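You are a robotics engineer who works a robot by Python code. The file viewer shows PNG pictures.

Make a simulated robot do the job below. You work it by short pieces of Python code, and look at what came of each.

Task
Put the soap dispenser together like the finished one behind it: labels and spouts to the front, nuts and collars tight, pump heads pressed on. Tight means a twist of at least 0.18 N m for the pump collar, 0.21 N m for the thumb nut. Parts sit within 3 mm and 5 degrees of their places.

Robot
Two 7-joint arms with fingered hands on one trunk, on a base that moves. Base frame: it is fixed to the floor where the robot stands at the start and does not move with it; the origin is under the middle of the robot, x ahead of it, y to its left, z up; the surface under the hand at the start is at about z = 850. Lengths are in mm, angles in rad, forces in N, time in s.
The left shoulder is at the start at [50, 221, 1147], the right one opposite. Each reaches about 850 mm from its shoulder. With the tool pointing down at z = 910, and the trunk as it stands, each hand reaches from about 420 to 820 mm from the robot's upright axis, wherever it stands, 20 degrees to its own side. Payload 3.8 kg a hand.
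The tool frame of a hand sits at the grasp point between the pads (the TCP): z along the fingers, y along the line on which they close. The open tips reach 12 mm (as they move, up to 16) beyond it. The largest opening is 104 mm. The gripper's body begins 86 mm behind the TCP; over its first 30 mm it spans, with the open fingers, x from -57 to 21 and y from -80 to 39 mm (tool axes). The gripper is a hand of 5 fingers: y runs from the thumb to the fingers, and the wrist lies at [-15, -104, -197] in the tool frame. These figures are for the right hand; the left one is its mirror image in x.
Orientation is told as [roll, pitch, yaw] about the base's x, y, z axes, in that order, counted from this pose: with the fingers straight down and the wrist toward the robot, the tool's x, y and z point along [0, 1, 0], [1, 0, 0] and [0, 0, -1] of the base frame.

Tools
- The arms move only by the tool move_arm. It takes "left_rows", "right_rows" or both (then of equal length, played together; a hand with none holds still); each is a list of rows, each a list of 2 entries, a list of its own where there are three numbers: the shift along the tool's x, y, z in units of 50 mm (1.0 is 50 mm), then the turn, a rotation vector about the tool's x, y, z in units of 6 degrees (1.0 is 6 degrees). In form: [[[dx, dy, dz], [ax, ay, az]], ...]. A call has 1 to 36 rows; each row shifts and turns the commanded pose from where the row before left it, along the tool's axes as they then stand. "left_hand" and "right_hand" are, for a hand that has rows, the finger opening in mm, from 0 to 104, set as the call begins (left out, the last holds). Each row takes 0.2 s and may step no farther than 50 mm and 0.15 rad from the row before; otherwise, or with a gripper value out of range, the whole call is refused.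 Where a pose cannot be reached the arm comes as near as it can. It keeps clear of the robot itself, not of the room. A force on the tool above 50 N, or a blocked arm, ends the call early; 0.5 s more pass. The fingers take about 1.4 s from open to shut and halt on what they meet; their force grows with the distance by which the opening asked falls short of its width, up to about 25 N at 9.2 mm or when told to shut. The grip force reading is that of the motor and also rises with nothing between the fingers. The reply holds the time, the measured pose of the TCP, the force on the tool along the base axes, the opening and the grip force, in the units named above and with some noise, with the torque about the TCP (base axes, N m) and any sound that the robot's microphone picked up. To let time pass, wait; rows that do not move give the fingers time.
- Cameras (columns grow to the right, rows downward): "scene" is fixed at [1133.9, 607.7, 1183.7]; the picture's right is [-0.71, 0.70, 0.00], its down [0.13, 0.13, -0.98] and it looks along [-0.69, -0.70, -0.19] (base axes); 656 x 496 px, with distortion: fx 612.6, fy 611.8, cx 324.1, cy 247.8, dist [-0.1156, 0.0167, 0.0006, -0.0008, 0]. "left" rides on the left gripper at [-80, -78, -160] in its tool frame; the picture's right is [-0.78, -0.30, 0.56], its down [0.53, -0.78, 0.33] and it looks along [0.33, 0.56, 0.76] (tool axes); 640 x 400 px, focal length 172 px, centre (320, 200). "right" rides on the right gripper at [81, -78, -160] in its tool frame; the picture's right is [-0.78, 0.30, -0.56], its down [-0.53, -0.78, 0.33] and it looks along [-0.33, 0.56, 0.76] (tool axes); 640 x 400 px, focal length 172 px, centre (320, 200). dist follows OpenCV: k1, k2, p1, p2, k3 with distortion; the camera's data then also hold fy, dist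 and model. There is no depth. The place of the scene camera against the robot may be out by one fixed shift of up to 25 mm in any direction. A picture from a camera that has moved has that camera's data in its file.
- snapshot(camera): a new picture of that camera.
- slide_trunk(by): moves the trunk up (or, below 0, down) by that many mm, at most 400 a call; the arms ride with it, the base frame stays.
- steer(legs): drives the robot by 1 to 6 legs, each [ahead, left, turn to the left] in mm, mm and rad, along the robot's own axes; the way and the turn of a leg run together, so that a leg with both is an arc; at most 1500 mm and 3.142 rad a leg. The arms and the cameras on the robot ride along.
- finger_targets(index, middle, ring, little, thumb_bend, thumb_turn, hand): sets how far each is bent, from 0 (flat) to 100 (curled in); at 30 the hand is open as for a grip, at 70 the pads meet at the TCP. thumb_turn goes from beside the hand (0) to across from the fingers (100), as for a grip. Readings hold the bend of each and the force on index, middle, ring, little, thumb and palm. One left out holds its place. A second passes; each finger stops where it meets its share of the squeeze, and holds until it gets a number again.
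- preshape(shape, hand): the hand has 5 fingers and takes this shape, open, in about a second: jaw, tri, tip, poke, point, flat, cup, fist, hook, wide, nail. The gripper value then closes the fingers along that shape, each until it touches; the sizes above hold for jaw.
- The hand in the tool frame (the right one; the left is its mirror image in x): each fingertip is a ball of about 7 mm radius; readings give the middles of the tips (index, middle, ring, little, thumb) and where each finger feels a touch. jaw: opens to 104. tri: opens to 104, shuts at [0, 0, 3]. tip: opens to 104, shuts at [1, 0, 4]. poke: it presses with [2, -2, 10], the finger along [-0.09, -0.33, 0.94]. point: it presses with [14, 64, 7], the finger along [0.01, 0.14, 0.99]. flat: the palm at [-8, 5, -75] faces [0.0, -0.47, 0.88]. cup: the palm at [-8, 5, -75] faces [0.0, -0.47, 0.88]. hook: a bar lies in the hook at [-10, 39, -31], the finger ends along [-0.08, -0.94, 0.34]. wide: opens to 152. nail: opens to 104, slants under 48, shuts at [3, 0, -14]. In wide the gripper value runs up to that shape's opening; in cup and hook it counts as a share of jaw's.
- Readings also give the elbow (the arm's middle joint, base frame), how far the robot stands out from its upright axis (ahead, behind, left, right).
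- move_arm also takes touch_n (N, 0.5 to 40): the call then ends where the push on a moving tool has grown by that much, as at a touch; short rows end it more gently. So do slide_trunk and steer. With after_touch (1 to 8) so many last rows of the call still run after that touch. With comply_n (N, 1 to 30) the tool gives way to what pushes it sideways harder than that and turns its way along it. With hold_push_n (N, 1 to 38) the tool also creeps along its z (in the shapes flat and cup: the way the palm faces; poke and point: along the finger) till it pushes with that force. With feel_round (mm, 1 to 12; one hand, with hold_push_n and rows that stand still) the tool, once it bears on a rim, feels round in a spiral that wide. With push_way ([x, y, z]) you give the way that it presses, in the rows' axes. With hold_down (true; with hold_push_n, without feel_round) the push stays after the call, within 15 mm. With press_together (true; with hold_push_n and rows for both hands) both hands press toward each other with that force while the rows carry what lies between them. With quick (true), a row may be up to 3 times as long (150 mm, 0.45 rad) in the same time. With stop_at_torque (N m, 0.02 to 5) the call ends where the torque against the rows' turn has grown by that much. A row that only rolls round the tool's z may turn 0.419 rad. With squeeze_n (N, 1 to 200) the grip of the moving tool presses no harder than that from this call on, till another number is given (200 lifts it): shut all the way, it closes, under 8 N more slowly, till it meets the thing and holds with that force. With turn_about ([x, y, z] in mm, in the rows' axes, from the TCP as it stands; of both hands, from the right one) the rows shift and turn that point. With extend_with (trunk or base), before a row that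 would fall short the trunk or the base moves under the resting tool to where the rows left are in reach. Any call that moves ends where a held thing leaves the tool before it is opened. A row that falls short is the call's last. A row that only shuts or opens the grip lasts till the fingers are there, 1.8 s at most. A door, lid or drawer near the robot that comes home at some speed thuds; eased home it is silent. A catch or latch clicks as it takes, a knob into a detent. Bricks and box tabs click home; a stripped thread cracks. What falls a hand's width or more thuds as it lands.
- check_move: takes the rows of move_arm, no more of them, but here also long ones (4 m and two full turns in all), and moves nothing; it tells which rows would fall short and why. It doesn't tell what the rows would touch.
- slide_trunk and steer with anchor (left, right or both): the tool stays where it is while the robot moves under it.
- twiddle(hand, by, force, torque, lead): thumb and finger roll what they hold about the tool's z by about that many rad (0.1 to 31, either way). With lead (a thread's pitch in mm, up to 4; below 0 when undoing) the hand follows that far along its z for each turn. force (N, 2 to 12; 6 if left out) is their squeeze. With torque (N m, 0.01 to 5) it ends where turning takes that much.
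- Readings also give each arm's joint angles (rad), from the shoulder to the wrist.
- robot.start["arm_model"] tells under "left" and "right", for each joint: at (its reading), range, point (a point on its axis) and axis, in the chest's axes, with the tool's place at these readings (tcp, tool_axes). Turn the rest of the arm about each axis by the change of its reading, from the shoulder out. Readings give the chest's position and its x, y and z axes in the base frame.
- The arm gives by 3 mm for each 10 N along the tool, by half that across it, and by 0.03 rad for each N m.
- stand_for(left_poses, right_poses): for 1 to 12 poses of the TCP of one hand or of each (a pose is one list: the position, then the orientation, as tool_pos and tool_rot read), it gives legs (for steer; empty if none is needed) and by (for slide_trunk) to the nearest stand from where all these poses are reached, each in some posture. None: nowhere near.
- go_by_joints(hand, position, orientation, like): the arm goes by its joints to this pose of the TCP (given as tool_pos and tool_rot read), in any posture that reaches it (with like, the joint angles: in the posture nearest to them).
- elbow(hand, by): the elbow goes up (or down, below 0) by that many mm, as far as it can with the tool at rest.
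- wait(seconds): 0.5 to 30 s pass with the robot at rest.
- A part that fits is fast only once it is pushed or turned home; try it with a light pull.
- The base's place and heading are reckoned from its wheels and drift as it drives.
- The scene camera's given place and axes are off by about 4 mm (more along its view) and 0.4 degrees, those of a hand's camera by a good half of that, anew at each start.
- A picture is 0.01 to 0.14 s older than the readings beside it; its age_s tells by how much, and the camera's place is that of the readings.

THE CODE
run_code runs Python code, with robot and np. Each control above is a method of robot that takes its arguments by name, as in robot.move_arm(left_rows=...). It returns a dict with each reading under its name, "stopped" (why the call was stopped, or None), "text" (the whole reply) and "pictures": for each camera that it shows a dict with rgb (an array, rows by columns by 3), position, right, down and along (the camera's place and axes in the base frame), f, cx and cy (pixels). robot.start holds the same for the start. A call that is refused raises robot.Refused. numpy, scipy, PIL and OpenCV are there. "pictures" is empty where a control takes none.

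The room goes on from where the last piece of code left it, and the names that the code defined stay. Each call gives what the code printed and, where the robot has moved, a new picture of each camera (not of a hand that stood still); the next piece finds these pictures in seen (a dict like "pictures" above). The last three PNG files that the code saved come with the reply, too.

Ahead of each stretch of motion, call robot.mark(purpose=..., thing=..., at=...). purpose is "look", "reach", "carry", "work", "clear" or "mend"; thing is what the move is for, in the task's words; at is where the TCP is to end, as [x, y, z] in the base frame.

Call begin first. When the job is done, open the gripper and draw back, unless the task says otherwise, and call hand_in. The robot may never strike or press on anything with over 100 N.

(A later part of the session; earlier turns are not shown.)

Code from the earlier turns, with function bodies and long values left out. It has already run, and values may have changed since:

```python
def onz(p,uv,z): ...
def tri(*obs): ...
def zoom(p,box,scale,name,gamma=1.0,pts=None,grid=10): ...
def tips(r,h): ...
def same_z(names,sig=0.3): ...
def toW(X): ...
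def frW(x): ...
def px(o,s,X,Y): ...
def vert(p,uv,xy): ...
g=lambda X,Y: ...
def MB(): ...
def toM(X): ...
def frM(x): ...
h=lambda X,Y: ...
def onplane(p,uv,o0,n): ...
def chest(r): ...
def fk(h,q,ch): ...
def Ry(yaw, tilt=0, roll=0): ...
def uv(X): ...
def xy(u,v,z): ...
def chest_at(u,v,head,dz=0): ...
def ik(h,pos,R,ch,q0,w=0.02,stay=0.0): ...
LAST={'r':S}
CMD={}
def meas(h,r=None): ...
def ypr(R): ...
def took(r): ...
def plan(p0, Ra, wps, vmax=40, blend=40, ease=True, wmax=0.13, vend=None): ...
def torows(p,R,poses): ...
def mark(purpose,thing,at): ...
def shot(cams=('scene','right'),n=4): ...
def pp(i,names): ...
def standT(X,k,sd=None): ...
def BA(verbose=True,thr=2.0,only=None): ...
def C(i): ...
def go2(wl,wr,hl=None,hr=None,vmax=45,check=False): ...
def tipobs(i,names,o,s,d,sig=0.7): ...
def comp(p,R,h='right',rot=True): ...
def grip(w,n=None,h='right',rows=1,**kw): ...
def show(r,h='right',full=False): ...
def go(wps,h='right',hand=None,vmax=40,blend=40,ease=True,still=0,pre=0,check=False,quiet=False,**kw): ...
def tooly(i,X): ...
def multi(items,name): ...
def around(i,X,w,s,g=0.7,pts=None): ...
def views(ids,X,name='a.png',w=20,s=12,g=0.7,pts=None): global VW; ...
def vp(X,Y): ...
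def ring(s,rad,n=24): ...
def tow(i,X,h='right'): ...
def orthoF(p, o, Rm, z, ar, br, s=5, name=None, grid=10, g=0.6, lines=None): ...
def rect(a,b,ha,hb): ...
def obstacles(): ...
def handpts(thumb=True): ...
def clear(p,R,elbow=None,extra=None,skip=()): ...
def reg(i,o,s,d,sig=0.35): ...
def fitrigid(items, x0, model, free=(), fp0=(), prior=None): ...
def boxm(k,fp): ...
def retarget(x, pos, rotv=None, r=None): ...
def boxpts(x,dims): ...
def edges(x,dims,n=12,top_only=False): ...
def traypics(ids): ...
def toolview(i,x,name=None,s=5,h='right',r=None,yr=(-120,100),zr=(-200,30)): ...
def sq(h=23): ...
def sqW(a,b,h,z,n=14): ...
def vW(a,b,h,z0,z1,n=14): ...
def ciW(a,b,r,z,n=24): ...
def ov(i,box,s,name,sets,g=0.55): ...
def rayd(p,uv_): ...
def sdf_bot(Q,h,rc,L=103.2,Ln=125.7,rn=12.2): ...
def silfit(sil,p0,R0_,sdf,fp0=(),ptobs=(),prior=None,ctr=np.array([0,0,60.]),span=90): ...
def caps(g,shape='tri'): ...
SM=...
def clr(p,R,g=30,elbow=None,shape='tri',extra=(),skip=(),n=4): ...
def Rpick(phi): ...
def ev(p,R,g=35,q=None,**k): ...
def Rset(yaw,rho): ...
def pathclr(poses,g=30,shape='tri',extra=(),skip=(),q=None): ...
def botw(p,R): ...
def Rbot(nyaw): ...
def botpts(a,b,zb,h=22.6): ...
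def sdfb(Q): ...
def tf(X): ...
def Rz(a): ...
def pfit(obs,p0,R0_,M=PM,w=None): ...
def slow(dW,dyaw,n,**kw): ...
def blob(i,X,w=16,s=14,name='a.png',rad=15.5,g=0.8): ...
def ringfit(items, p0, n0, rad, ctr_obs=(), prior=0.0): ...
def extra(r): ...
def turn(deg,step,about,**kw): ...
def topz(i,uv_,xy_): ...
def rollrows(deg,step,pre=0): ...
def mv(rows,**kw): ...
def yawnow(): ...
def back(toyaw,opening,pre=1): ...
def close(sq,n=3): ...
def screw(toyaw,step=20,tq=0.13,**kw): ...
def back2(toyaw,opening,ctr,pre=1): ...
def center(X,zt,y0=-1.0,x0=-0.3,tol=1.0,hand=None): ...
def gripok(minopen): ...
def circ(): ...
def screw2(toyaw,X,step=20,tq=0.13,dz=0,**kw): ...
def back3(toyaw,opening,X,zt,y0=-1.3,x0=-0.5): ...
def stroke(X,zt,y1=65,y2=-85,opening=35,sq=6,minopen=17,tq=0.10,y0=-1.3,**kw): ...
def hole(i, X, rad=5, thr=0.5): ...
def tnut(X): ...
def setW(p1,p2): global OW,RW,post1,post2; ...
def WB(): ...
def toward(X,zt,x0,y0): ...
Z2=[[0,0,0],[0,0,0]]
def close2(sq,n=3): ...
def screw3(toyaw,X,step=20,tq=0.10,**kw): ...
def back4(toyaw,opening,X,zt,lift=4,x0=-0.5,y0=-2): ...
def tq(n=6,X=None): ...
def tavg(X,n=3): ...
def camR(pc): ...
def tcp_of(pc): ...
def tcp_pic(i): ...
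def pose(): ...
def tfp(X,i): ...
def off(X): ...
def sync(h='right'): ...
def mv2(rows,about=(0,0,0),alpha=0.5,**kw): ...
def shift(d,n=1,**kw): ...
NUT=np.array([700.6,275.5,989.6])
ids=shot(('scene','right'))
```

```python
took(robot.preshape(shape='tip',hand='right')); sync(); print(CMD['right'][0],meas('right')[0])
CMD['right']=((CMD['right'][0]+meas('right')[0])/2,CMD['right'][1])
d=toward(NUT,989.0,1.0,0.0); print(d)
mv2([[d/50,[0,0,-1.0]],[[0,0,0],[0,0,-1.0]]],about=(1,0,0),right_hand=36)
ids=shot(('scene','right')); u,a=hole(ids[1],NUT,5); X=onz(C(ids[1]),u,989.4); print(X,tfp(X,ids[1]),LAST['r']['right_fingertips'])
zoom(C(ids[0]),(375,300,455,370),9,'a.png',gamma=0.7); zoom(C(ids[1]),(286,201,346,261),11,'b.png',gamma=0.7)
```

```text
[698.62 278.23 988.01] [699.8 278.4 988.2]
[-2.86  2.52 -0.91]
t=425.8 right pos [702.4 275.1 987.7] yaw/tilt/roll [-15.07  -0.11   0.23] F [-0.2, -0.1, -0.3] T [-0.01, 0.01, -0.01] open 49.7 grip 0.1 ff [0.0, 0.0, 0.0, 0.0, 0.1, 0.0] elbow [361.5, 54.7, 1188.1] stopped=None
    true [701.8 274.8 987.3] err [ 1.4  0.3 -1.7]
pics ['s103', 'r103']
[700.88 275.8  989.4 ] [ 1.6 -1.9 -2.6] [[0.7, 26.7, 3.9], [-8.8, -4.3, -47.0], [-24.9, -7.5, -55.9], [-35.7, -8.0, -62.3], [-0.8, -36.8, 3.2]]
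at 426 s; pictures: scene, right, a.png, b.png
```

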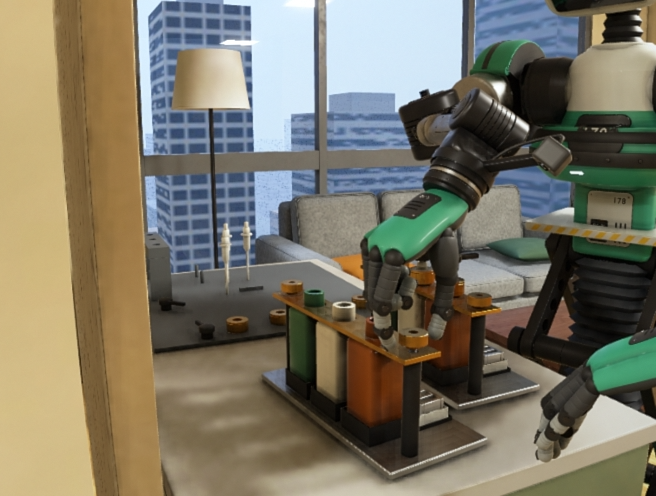

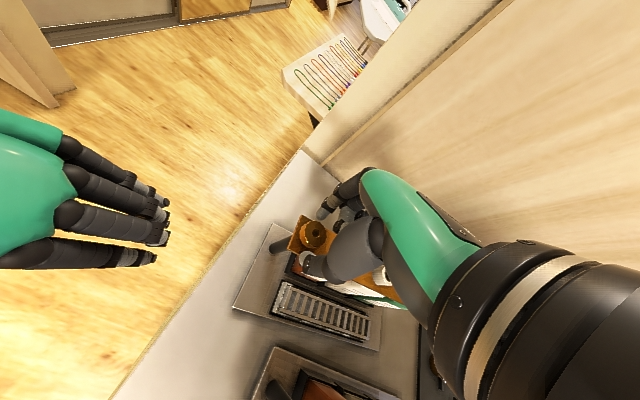

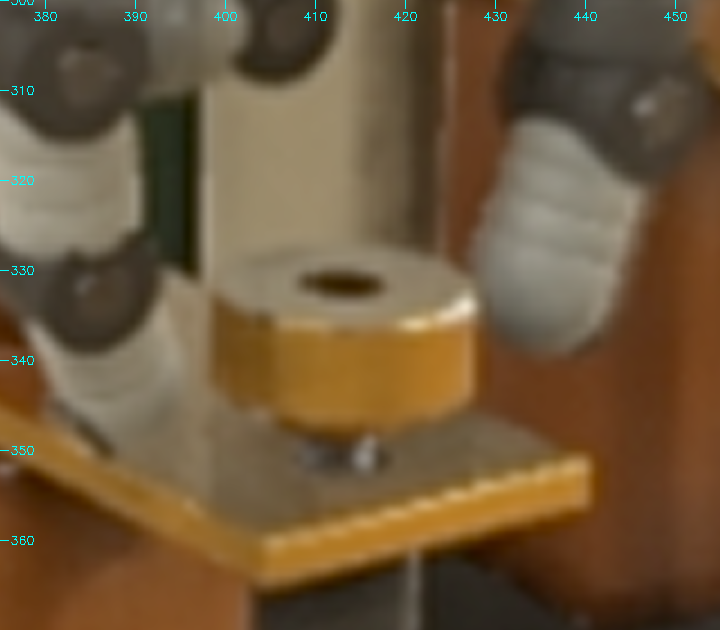

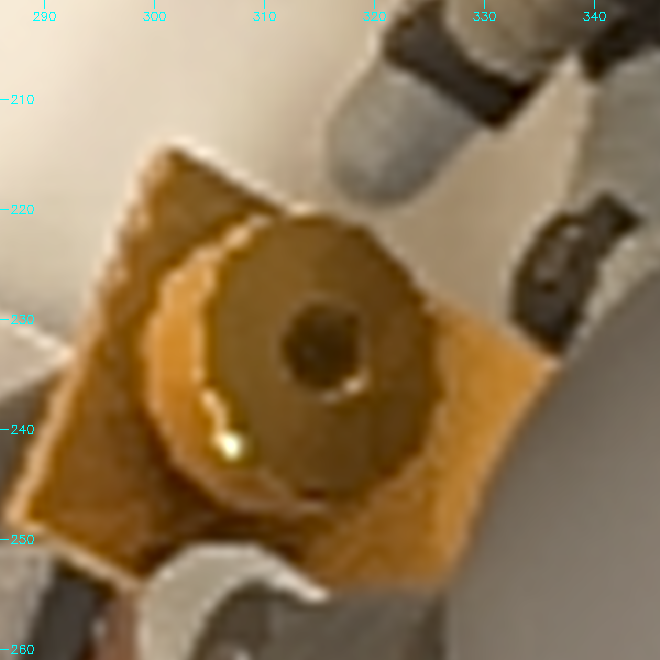

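```python
took(robot.twiddle(hand='right',by=23,force=6,torque=0.08,lead=1.25)); r=LAST['r']; sync(); show(r); print(extra(r))
ids=shot(('scene','right')); zoom(C(ids[0]),(375,300,455,370),9,'a.png',gamma=0.7); zoom(C(ids[1]),(286,201,346,261),11,'b.png',gamma=0.7)
```

```text
t=479.9 right pos [702.  273.9 984.5] yaw/tilt/roll [-15.36   0.06   0.23] F [-0.3, -0.6, -0.1] T [0.0, 0.01, 0.01] open 32.3 grip 0.0 ff [0.0, 0.0, 0.1, 0.0, 0.0, 0.0] elbow [361.9, 55.0, 1186.4] stopped=the twist at the wrist rose to the torque asked for
    {'right_mean force': [0.47, -0.37, 0.0], 'fingers rolled': 18.535, 'strokes': 26}
['fingers rolled: 18.535', 'strokes: 26', 'stopped: the twist at the wrist rose to the torque asked for']
pics ['s104', 'r104']
at 480 s; pictures: scene, right, a.png, b.png
```

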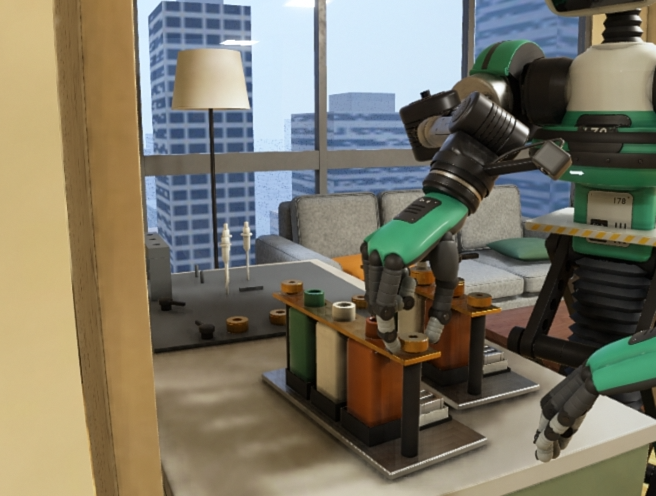

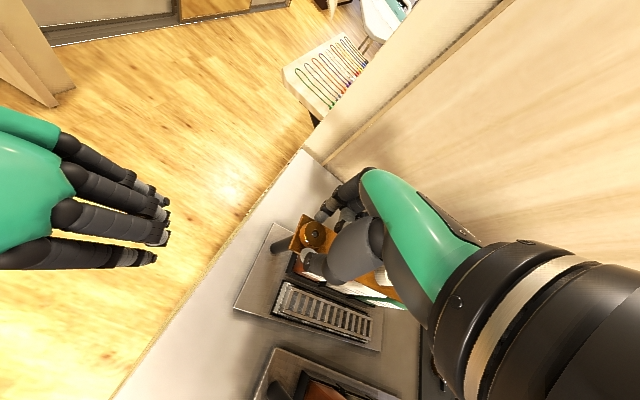

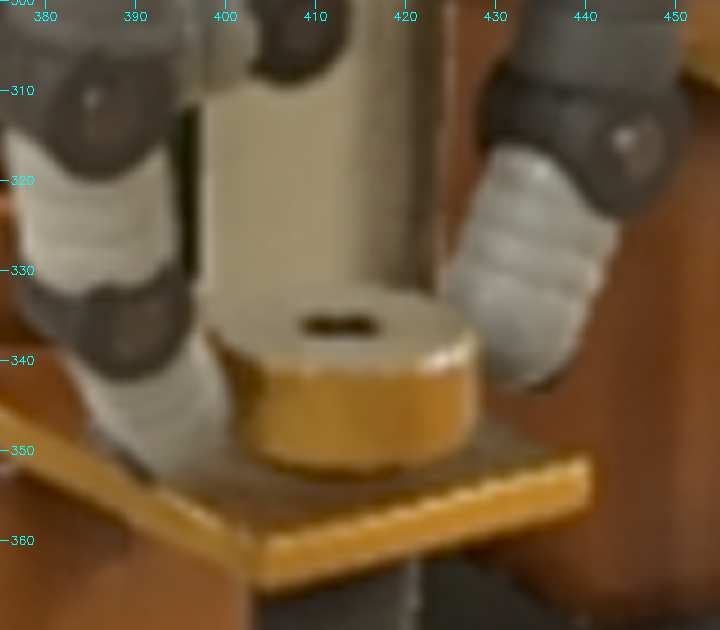

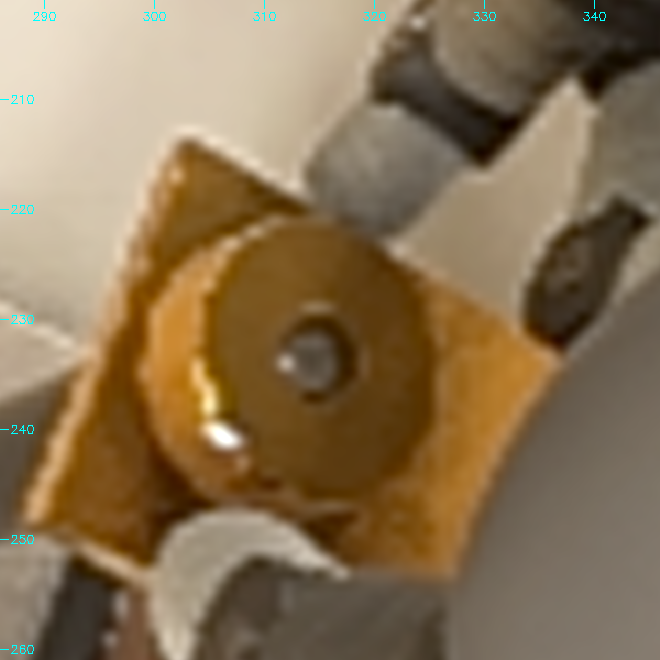

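```python
X,e=tri((C('s104'),(412.8,336.1)),(C('r104'),(314.8,233.5))); print(X,e); NUT=np.array([700.5,275.8,985.2])
pA=(tcp_pic('r104')[0]+meas('right')[0])/2; CMD['right']=(pA,CMD['right'][1]); print(pA)
took(robot.preshape(shape='tri',hand='right'))
d=toward(NUT,989.0,-0.5,-2)
rows=[[d/50,[0,0,0]],Z2,Z2]+rollrows(yawnow()-55,23.5,0)+[[[0,0,3.8/50.],[0,0,0]]]
mv2(rows,about=(-0.5,-2,0),right_hand=36,alpha=0.25)
ids=shot(('right',)); zoom(C(ids[0]),(286,201,346,261),11,'b.png',gamma=0.9); print(off(NUT),LAST['r']['right_fingertips'])
```

```text
[699.7 275.7 984.3] [0.2, 0.2]
[701.58 274.31 984.31]
t=482.8 right pos [701.9 277.8 984. ] yaw/tilt/roll [55.29 -0.23  0.  ] F [0.5, -0.6, -0.8] T [0.0, -0.01, 0.01] open 34.4 grip 0.1 ff [0.0, 0.0, 0.0, 0.0, 0.0, 0.1] elbow [368.2, 18.7, 1188.9] stopped=None
    true [702.6 277.3 983.8] err [ 1.3 -0.5 -1.4]
pics ['r105']
[ 0.9 -2.4 -1.4] [[8.9, 24.7, 3.6], [-8.7, 24.5, 4.1], [-25.6, -7.0, -54.3], [-36.5, -8.0, -62.3], [-0.4, -25.5, 3.4]]
at 483 s; pictures: scene, right, b.png
```

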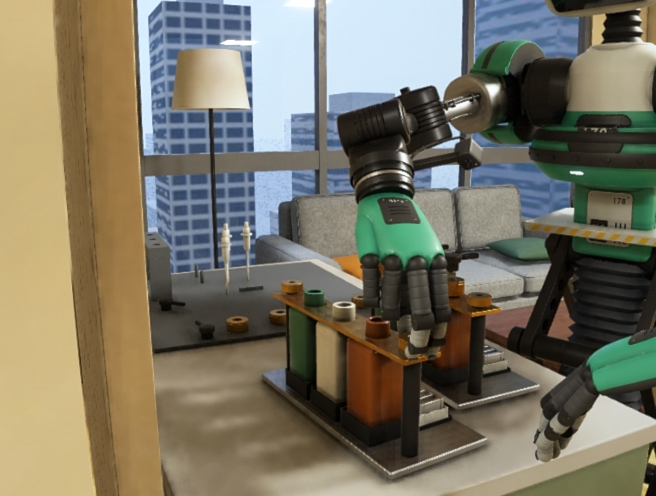

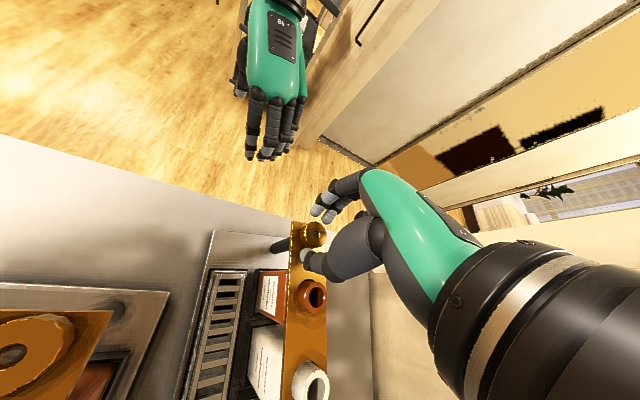

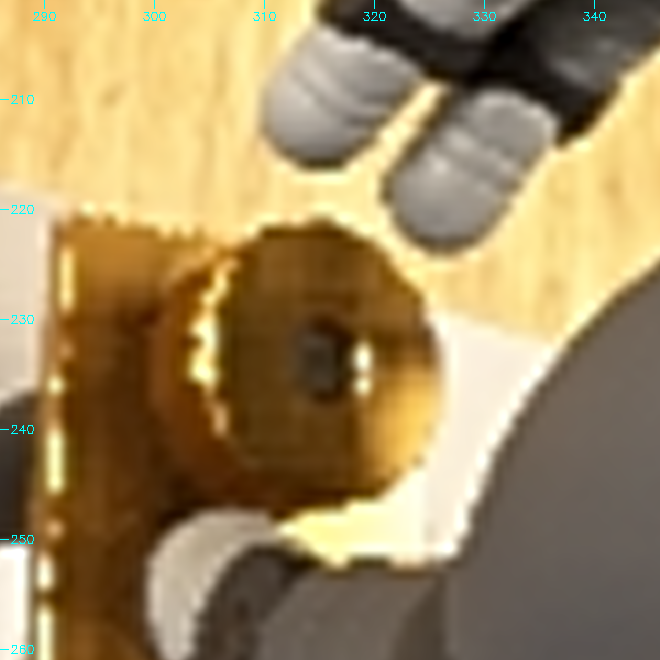

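```python
close2(22,4); print(gripok(12),LAST['r']['right_fingertips'],tnut(NUT))
if gripok(12):
    r=screw3(-29,NUT,step=5,tq=0.31); print('T',tnut(NUT),LAST['r']['right_fingertips'])
```

```text
t=484.6 right pos [701.9 277.9 984.5] yaw/tilt/roll [55.29 -0.17 -0.11] F [-2.0, -0.6, -0.3] T [0.04, 0.0, 0.0] open 17.4 grip 22.1 ff [10.5, 9.5, 0.0, 0.0, 21.0, 0.0] elbow [368.2, 17.2, 1194.7] stopped=None
    {'right_mean force': [-1.25, -0.62, -0.07]}
    true [702.1 276.5 983.4] err [ 0.6 -1.1 -1.4]
True [[8.0, 15.4, 3.9], [-10.4, 14.2, 3.8], [-25.0, -7.0, -63.2], [-35.6, -7.3, -68.1], [0.1, -19.6, 3.1]] 0.003
   about [ 0.4 -1.8 -0. ] circ (array([-0.16, -1.15]), 18.4520401816877)
t=489.5 right pos [700.  274.2 985.4] yaw/tilt/roll [-9.17 -0.29  0.4 ] F [-3.4, -1.4, -0.6] T [0.01, 0.01, 0.31] open 15.6 grip 22.4 ff [14.4, 6.0, 0.0, 0.0, 24.6, 0.1] elbow [366.6, 38.4, 1208.2] stopped=stopped in row 15 (right hand): the torque grew by the amount asked; the commanded pose is now the measured one
    true [702.1 272.5 982.6] err [ 0.2 -2.1 -1.5]
    ['stopped in row 15 (right hand): the torque grew by the amount asked; the commanded pose is now the measured one']
T 0.305 [[8.0, 15.4, 3.9], [-9.9, 12.0, 2.9], [-24.7, -4.6, -65.3], [-36.8, -5.8, -71.1], [-1.9, -18.7, 3.0]]
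at 490 s; pictures: scene, right
```

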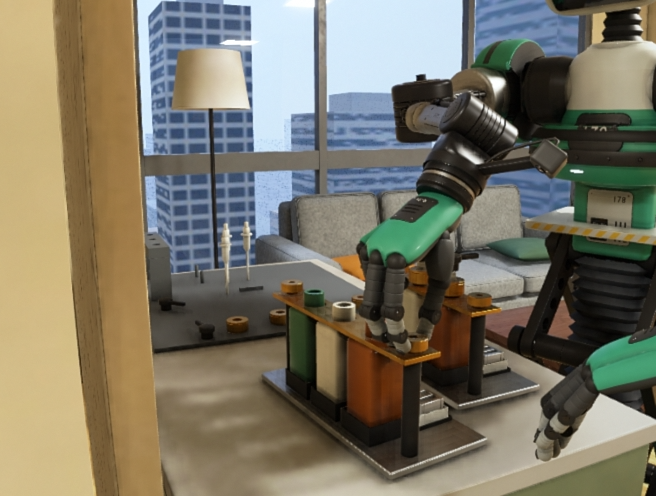

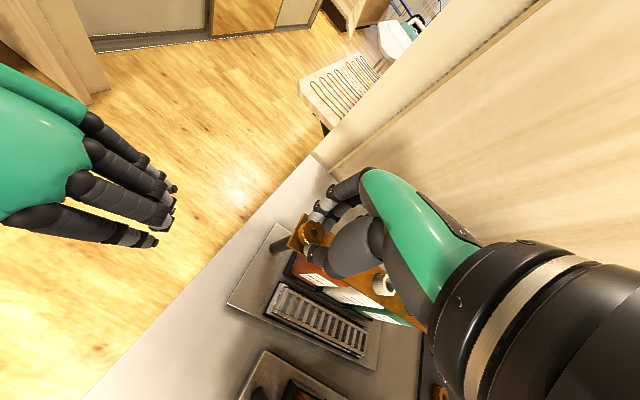

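```python
ids=shot(('scene',),8)
zoom(C(ids[0]),(205,212,265,302),11,'a.png',gamma=1.0)
zoom(C('r96'),(255,95,415,210),7,'b.png',gamma=1.0)
zoom(C('r98'),(270,80,440,200),7,'c.png',gamma=1.0)
```

```text
pics ['s106']
at 490 s; pictures: a.png, b.png, c.png
```

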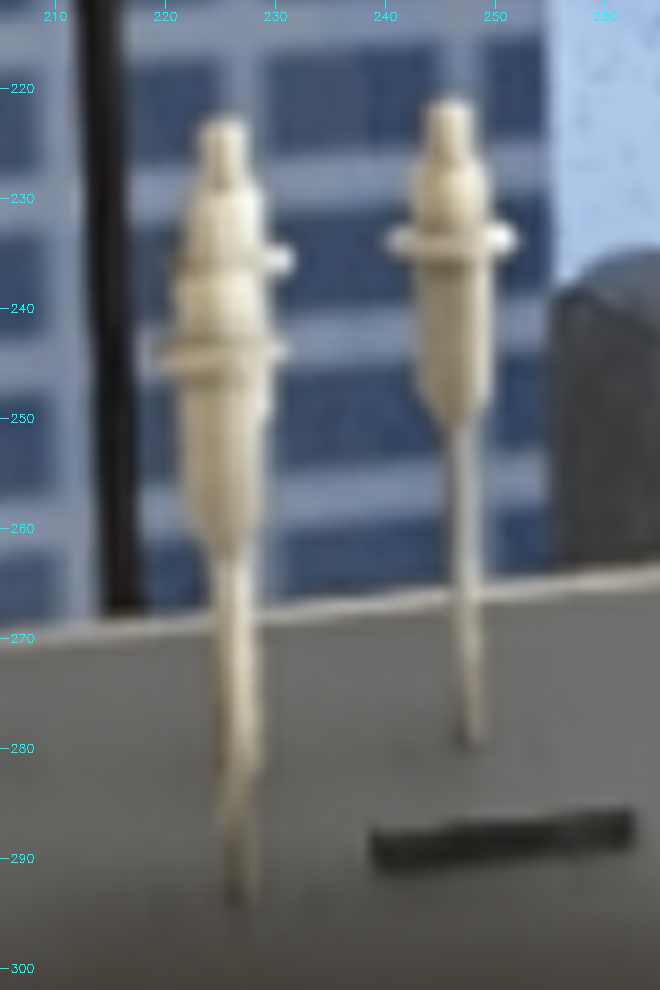

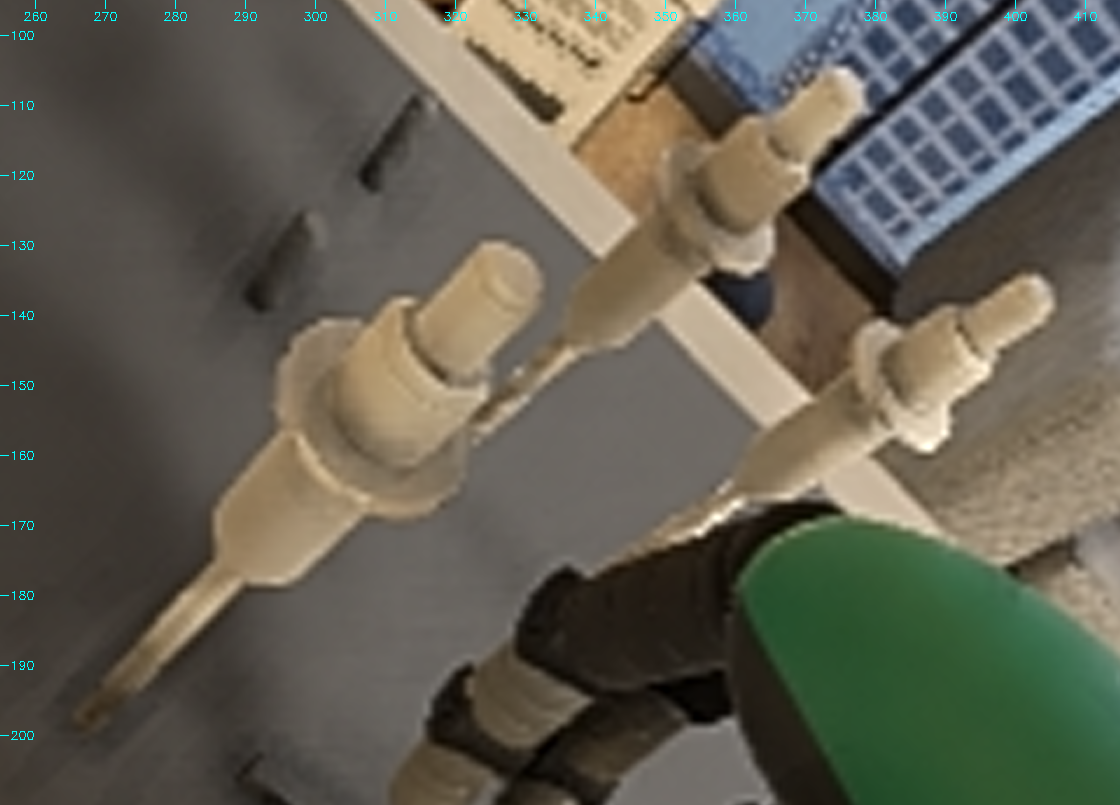

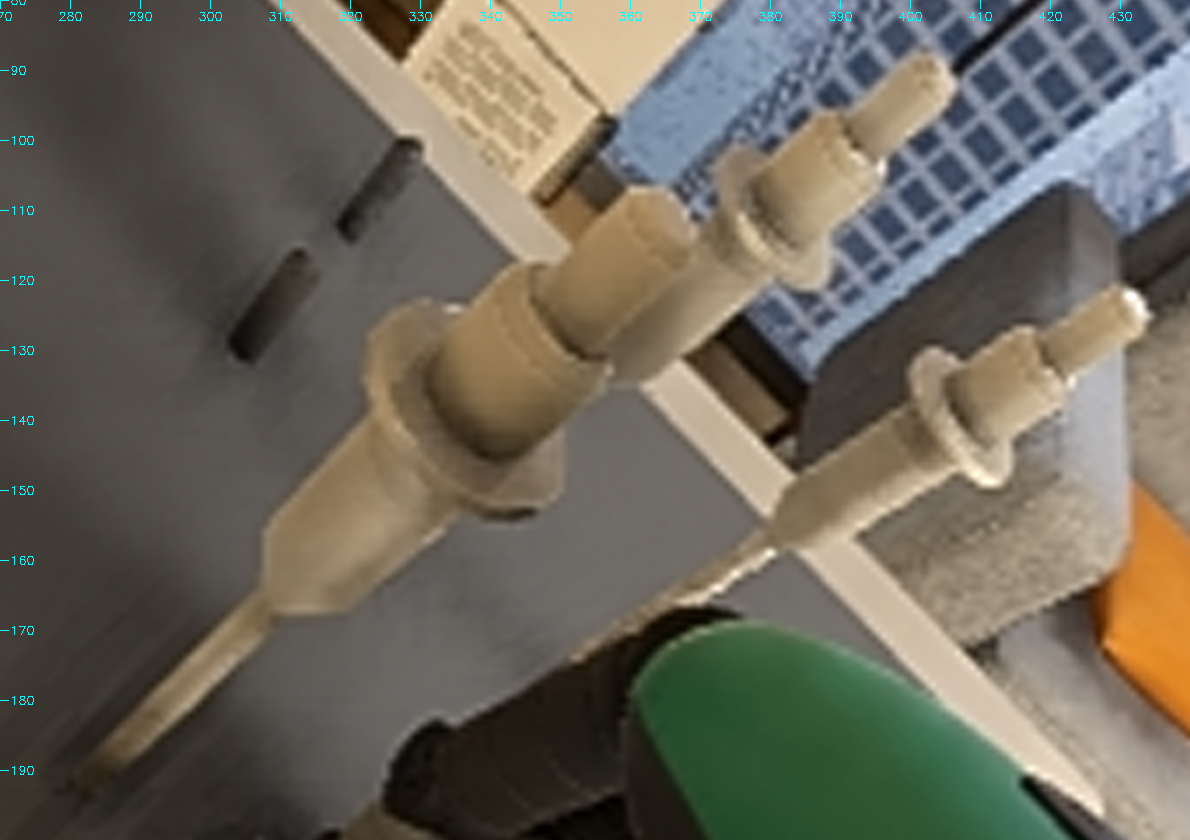

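```python
ob=(255,95); oc=(270,80); oa=(205,212)
P1,e=tri((C('r96'),px(ob,7,507,273)),(C('r98'),px(oc,7,662,220)),(C('s106'),(225.2,229.5))); print(P1,e)
P1b,e=tri((C('r96'),px(ob,7,88,716)),(C('r98'),px(oc,7,82,782)),(C('s106'),px(oa,11,238,905))); print(P1b,e)
P2,e=tri((C('r96'),px(ob,7,846,88)),(C('r98'),px(oc,7,932,74)),(C('s106'),px(oa,11,222,122))); print(P2,e)
P3,e=tri((C('r96'),px(ob,7,1037,291)),(C('r98'),px(oc,7,1133,305)),(C('s106'),px(oa,11,450,103))); print(P3,e)
PROF=[(0,4),(12,4),(12,7),(25,7),(25,12.5),(28,12.5),(28,7.5),(55,7.5),(62,2.5),(126.8,2.5)]
def pumppts(top,ax=np.array([0,0,1.]),n=16):
    e1=np.cross(ax,[1,0,0]); e1/=np.linalg.norm(e1); e2=np.cross(ax,e1)
    return np.array([np.array(top)-ax*d+r*(np.cos(t)*e1+np.sin(t)*e2) for d,r in PROF for t in np.linspace(0,6.28,n)])
T1=np.r_[P1[:2],985.6];T2=np.r_[P2[:2],985.6];T3=np.r_[P3[:2],985.6]
ov('r98',(270,80,440,200),7,'c.png',[pumppts(T1),pumppts(T2),pumppts(T3)],g=1.0)
ov('s106',(205,212,265,302),11,'a.png',[pumppts(T1),pumppts(T3)],g=1.0)
```

```text
[ 474.9 -352.7  988.6] [1.3, 1.3, 1.3]
[ 471.3 -360.   857.1] [0.8, 0.6, 0.5]
[ 419.7 -429.4  986.3] [0.5, 1.2, 0.7]
[ 372.3 -422.1  985.1] [1.1, 0.7, 1.4]
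at 490 s; pictures: c.png, a.png
```

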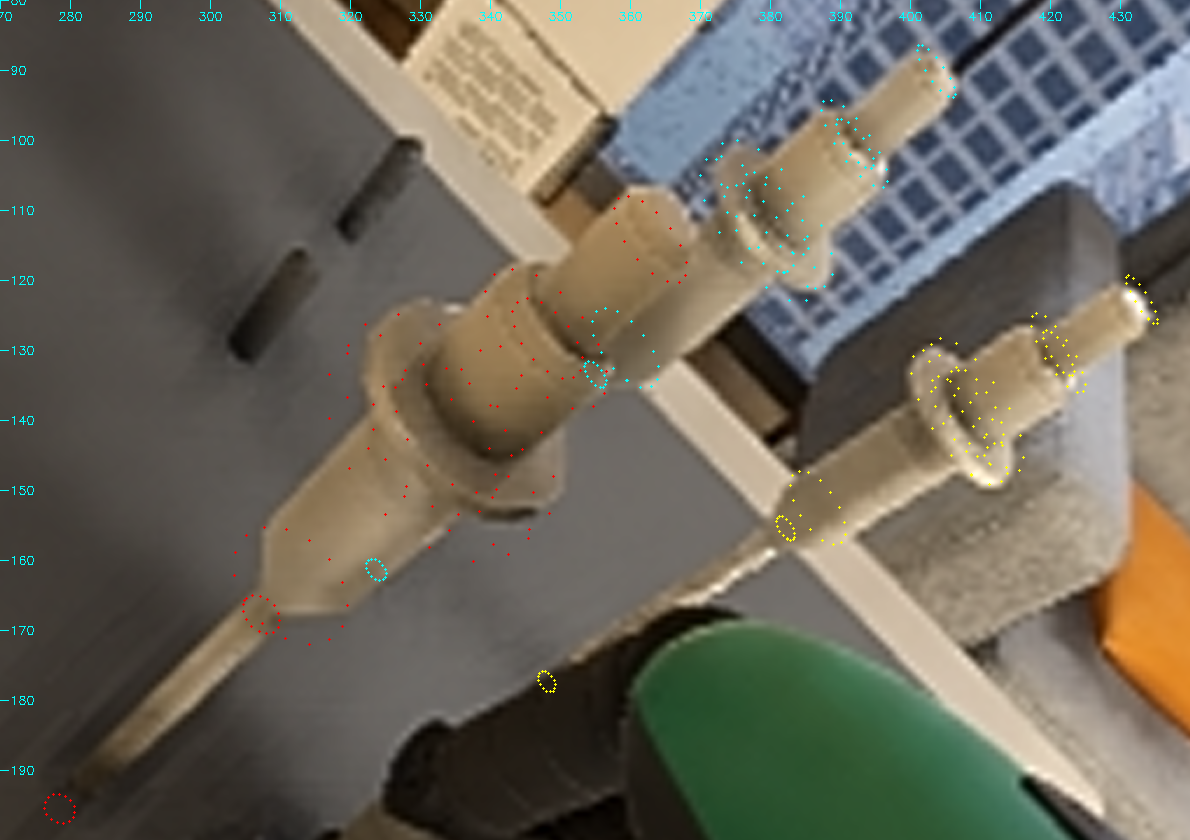

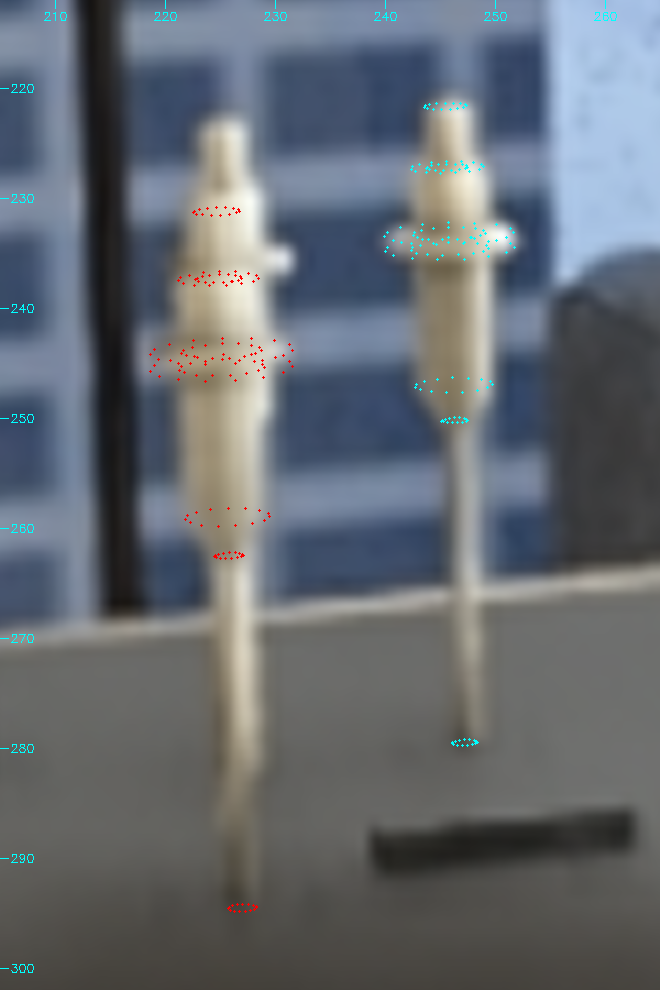

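```python
ch=chest(LAST['r']); q0=np.array(LAST['r']['right_joint angles'])
SM['post2']=(post2[0],post2[1],15,987)
NK={k:np.array([SM[k+'N'][0],SM[k+'N'][1],985.6]) for k in ['green','cream','orange']}; print(NK)
for k in NK:
    q=None; out=[]
    for yw in [75,65,50,20,-13,-35,-50,-65,-80]:
        q,e=ev(np.r_[NK[k][:2],988],Ry(yw),46,q=q); out.append((yw,e[0],e[3]))
    print(k,[(a,float(b),float(c)) for a,b,c in out])
    q,e=ev(np.r_[NK[k][:2],1125],Ry(-15),20); print('  high',e[:6])
for nm in ['pump1','pump2','pump3']:
    for yw in [-15,-30,-60,-90,-107]:
        print(nm,yw,ev(np.r_[SM[nm][:2],970.5],Ry(yw),32,skip=(nm,))[1])
```

```text
{'green': array([656.45,  89.99, 985.6 ]), 'cream': array([671.79, 154.18, 985.6 ]), 'orange': array([687.13, 218.37, 985.6 ])}
green [(75, 0.0, 0.73), (65, 0.0, 0.82), (50, 0.0, 0.93), (20, 0.0, 0.94), (-13, 0.0, 0.7), (-35, 0.0, 0.53), (-50, 0.0, 0.44), (-65, 0.1, 0.36), (-80, 0.1, 0.28)]
  high (0.0, 0.01, 'mg', 0.6, 5, 'elb')
cream [(75, 0.0, 0.75), (65, 0.0, 0.81), (50, 0.0, 0.88), (20, 0.0, 0.92), (-13, 0.0, 0.68), (-35, 0.0, 0.52), (-50, 0.0, 0.43), (-65, 0.1, 0.33), (-80, 0.3, 0.25)]
  high (0.0, 0.01, 'mg', 0.59, 5, 'elb')
orange [(75, 0.1, 0.52), (65, 0.0, 0.61), (50, 0.0, 0.69), (20, 0.0, 0.72), (-13, 0.0, 0.6), (-35, 0.0, 0.44), (-50, 0.1, 0.28), (-65, 5.1, 0.04), (-80, 22.5, 0.02)]
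  high (0.0, 0.01, 'mg', 0.58, 1, 'elb')
pump1 -15 (0.0, 0.0, 'mg', 0.79, 1, 'elb', array([  66., -285., 1286.]), [('pump2', 47), ('rack', 54), ('pump3', 71), ('mat', 100)])
pump1 -30 (0.0, 0.0, 'mg', 0.78, 1, 'elb', array([  71., -284., 1292.]), [('pump2', 42), ('rack', 54), ('pump3', 69), ('mat', 100)])
pump1 -60 (0.0, 0.0, 'mg', 0.75, 3, 'elb', array([  95., -286., 1274.]), [('pump2', 35), ('rack', 58), ('pump3', 60), ('mat', 100)])
pump1 -90 (0.0, 0.01, 'mg', 0.48, 5, 'elb', array([ 134., -281., 1228.]), [('pump2', 31), ('pump3', 53), ('rack', 73), ('mat', 100)])
pump1 -107 (0.1, 0.01, 'mg', 0.32, 5, 'elb', array([ 165., -273., 1228.]), [('pump2', 24), ('pump3', 55), ('rack', 85), ('mat', 100)])
pump2 -15 (0.0, 0.01, 'mg', 0.72, 1, 'elb', array([  34., -282., 1278.]), [('pump3', -12), ('pump1', 56), ('rack', 78), ('mat', 100)])
pump2 -30 (0.0, 0.0, 'mg', 0.68, 1, 'elb', array([  41., -280., 1303.]), [('pump3', -9), ('pump1', 66), ('rack', 78), ('mat', 100)])
pump2 -60 (0.0, 0.0, 'mg', 0.72, 1, 'elb', array([  59., -282., 1304.]), [('pump3', 9), ('pump1', 63), ('rack', 83), ('mat', 100)])
pump2 -90 (0.0, 0.01, 'mg', 0.74, 5, 'elb', array([  93., -285., 1277.]), [('pump3', 23), ('pump1', 43), ('rack', 98), ('mat', 100)])
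pump2 -107 (0.0, 0.01, 'mg', 0.46, 5, 'elb', array([ 114., -285., 1238.]), [('pump3', 22), ('pump1', 34), ('mat', 100), ('rack', 110)])
pump3 -15 (0.0, 0.01, 'mg', 0.57, 1, 'elb', array([  -7., -272., 1288.]), [('pump2', -14), ('pump1', 59), ('mat', 100), ('rack', 120)])
pump3 -30 (0.0, 0.0, 'mg', 0.54, 1, 'elb', array([   7., -269., 1323.]), [('pump2', -16), ('pump1', 71), ('mat', 100), ('rack', 120)])
pump3 -60 (0.1, 0.01, 'mg', 0.59, 1, 'elb', array([  22., -273., 1319.]), [('pump2', 1), ('pump1', 93), ('mat', 100), ('rack', 125)])
pump3 -90 (0.0, 0.0, 'mg', 0.7, 1, 'elb', array([  65., -280., 1314.]), [('pump2', 18), ('pump1', 78), ('mat', 100), ('rack', 143)])
pump3 -107 (0.0, 0.01, 'mg', 0.62, 5, 'elb', array([  89., -283., 1301.]), [('pump2', 28), ('pump1', 67), ('mat', 100), ('rack', 155)])
at 490 s; pictures: none, as the robot has not moved
```

```python
def sync2():
    p1,R1=pose(); p2,R2=meas('right'); CMD['right']=((p1+p2)/2,R1)
sync2(); p,R=CMD['right']; Rp=Ry(-30); PU=np.array([471.4,-359.2,985.6]); hp=np.r_[PU[:2],1008]+Rp@[0,1.5,0]
wps=[(p+[0,0,50],R),(np.array([600,0,1065.]),Ry(-20)),(hp+[0,0,40],Rp),(hp,Rp)]
poses=plan(p,R,wps,45,[25,80,30]); pathclr(poses,32,skip=('post2',))
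robot.mark(purpose='reach',thing='pump',at=[float(PU[0]),float(PU[1]),970.5])
go(wps,hand=34,vmax=45,blend=[25,80,30],pre=3)
ids=shot()
ov(ids[1],(255,185,365,275),9,'b.png',[pumppts(PU)],g=0.9); ov(ids[0],(195,190,265,302),8,'a.png',[pumppts(PU)],g=1.0)
```

```text
margin 0.41 [('pump1', 18), ('orange', 38), ('orangeN', 41), ('creamN', 49), ('greenN', 56), ('post1', 60), ('cream', 70)]
t=495.7 right pos [ 467.2 -357.1 1009.4] yaw/tilt/roll [-30.37  -0.06  -0.17] F [0.4, 0.2, 0.4] T [0.0, -0.02, 0.02] open 33.9 grip 0.2 ff [0.0, 0.0, 0.0, 0.0, 0.1, 0.0] elbow [47.0, -282.6, 1260.3] stopped=None
    cmd-meas [ 5.5 -2.8 -1.4] [ 0.18 -0.04  0.37] rows 22
pics ['s107', 'r107']
at 496 s; pictures: scene, right, b.png, a.png
```

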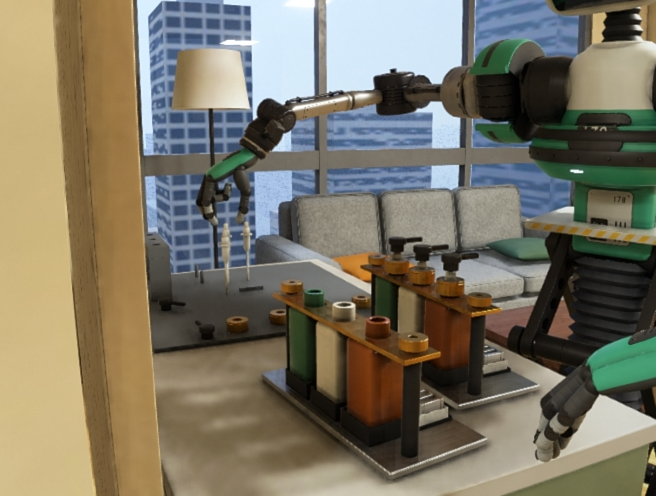

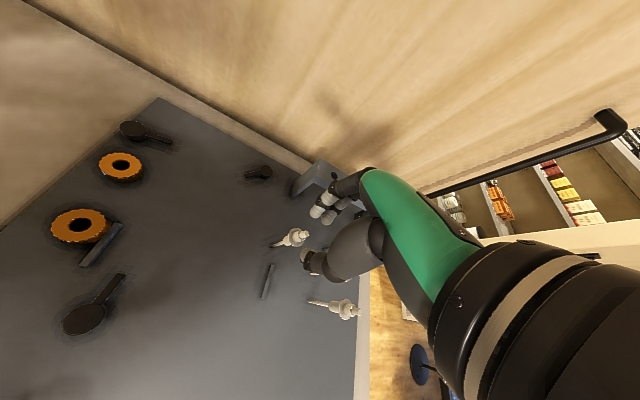

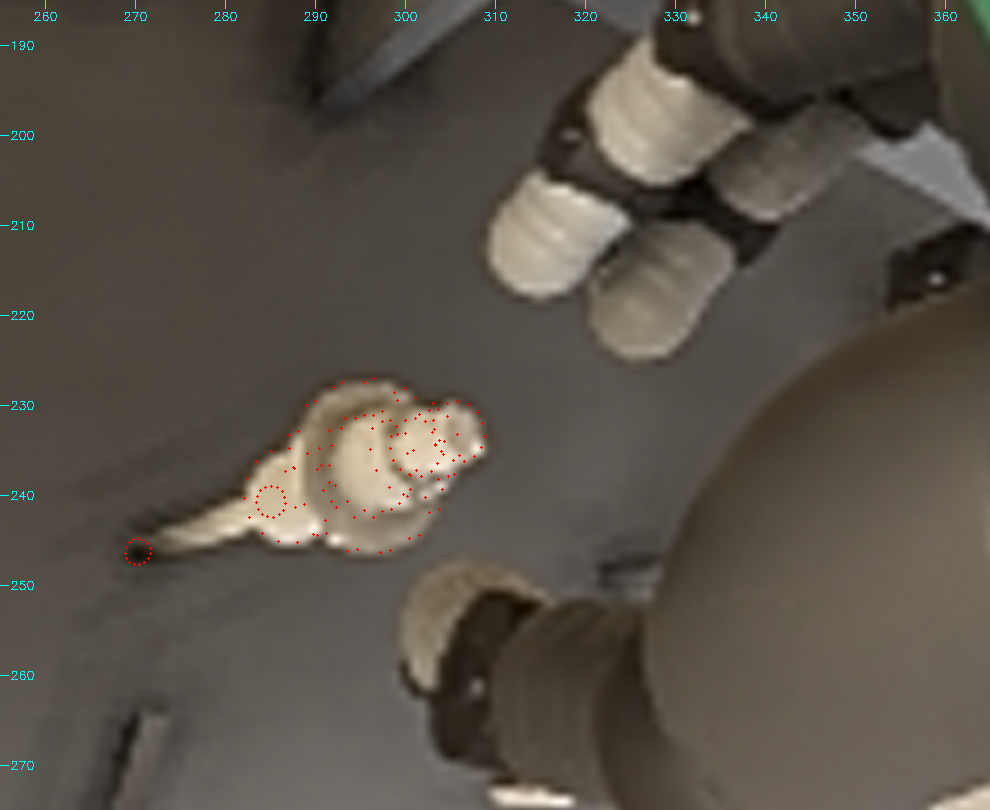

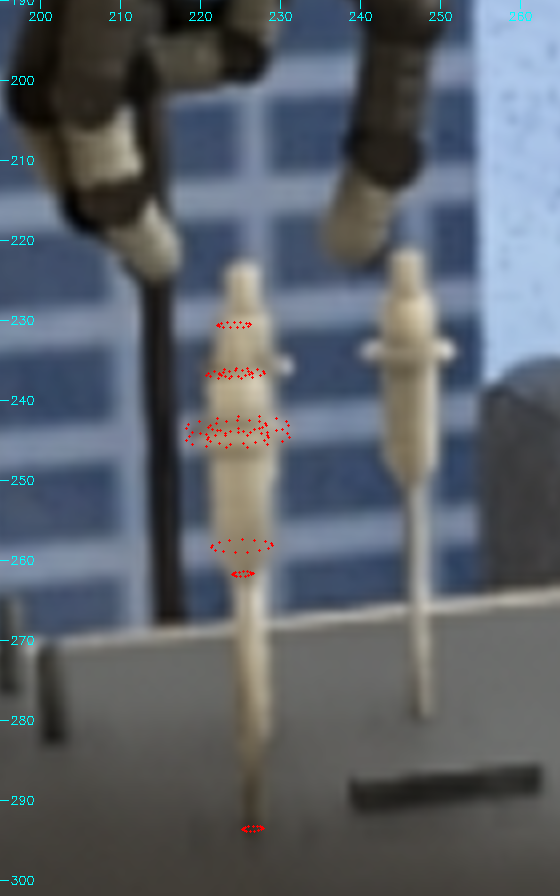

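```python
o=tfp(PU,ids[1]); print(o); sync2(); CMD['right']=tcp_pic(ids[1]); p,R=CMD['right']
tg=np.r_[PU[:2],971.5]+R@[0.2,1.0,0]; tg[2]=971.5
go([(np.r_[tg[:2],998],R),(tg,R)],vmax=20,blend=6)
ids=shot()
ov(ids[1],(275,195,355,265),11,'b.png',[pumppts(PU)],g=0.9); ov(ids[0],(195,200,265,302),8,'a.png',[pumppts(PU)],g=1.0); print(tfp(PU,ids[1]),LAST['r']['right_fingertips'])
```

```text
[ 0.8  3.8 23. ]
t=496.7 right pos [ 474.2 -359.2  972.7] yaw/tilt/roll [-30.37  -0.06  -0.17] F [-0.1, -1.1, -0.7] T [0.03, 0.0, -0.02] open 33.9 grip 0.1 ff [0.0, 0.0, 0.0, 0.1, 0.1, 0.1] elbow [56.8, -288.5, 1256.3] stopped=None
    cmd-meas [-1.8 -0.3 -1.2] [ 0.08 -0.04 -0.03] rows 4
pics ['s108', 'r108']
[ -1.9  -1.6 -14.2] [[8.1, 23.8, 4.7], [-8.0, 24.1, 4.2], [-25.3, -7.5, -55.5], [-36.3, -8.5, -62.2], [-0.2, -24.6, 2.5]]
at 497 s; pictures: scene, right, b.png, a.png
```

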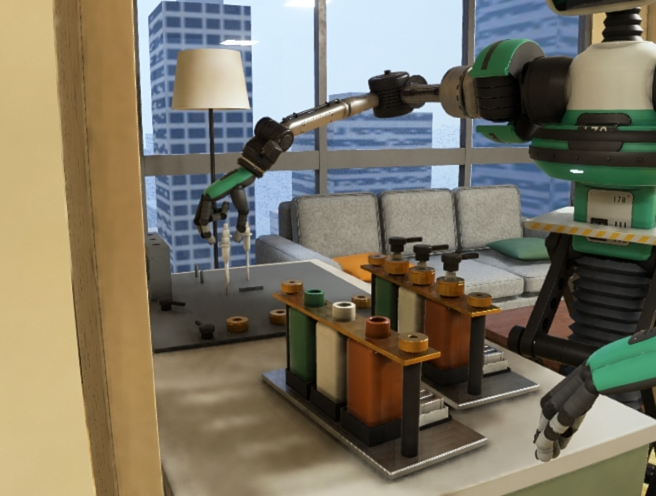

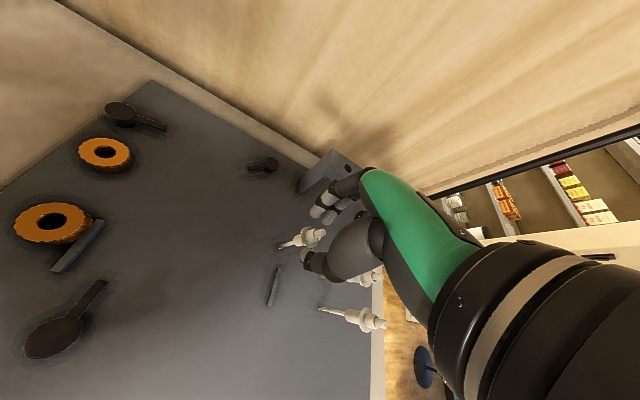

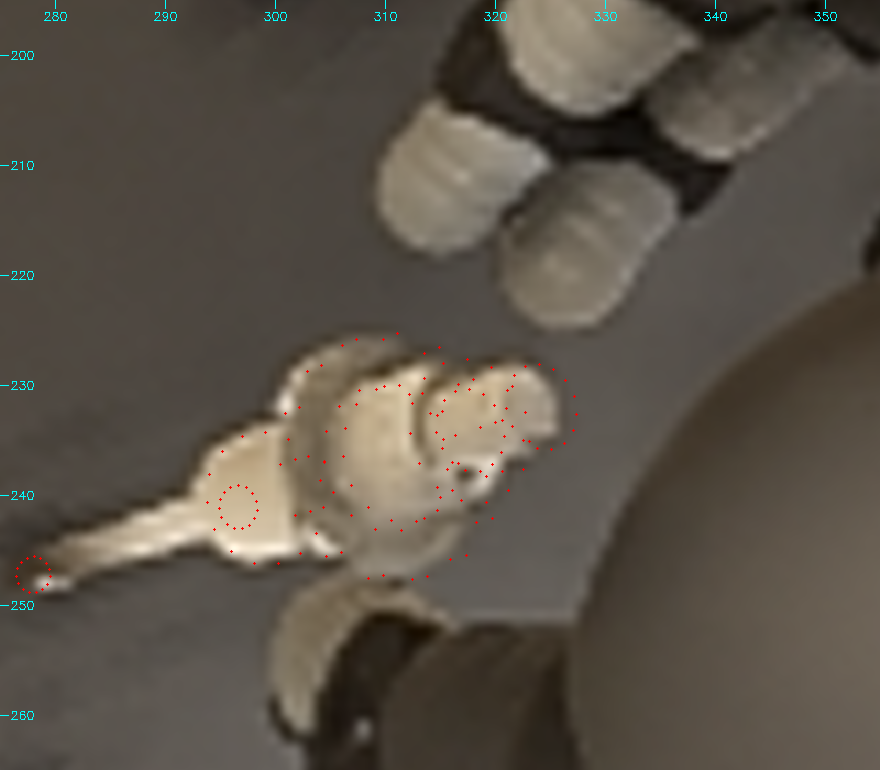

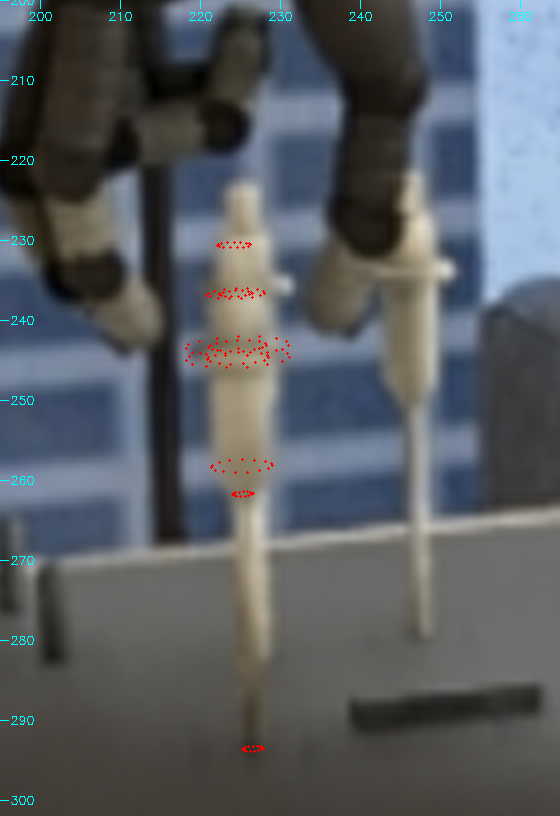

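```python
r=grip(0,11,rows=4); print(circ())
ids=shot()
ov(ids[1],(275,195,355,265),11,'b.png',[pumppts(PU)],g=0.9); ov(ids[0],(195,200,265,302),8,'a.png',[pumppts(PU)],g=1.0)
```

```text
t=498.8 right pos [ 474.  -359.1  972.8] yaw/tilt/roll [-30.37  -0.06  -0.17] F [0.4, -0.2, -0.2] T [0.01, 0.01, 0.04] open 3.5 grip 7.9 ff [4.7, 5.9, 0.0, 0.0, 7.9, 0.0] elbow [56.8, -288.5, 1256.3] stopped=None
    {'right_mean force': [-0.05, -0.06, 0.14], 'right_touch': [[5.2, 3.0, 5.6], [-6.4, 5.3, 3.6], None, None, [-1.0, -5.9, 3.0]]}
    tips [[8.9, 4.0, 3.8], [-8.7, 10.2, 3.4], [-25.5, -7.0, -62.0], [-36.4, -8.1, -67.4], [-0.4, -12.5, 2.7]] q [1.351, 1.744, -1.569, 1.733, 1.129, -0.775, 0.754] chest [39.9, 227.8, 1253.0]
(array([-2.55, -0.42]), 12.271383140044229)
pics ['s109', 'r109']
at 499 s; pictures: scene, right, b.png, a.png
```

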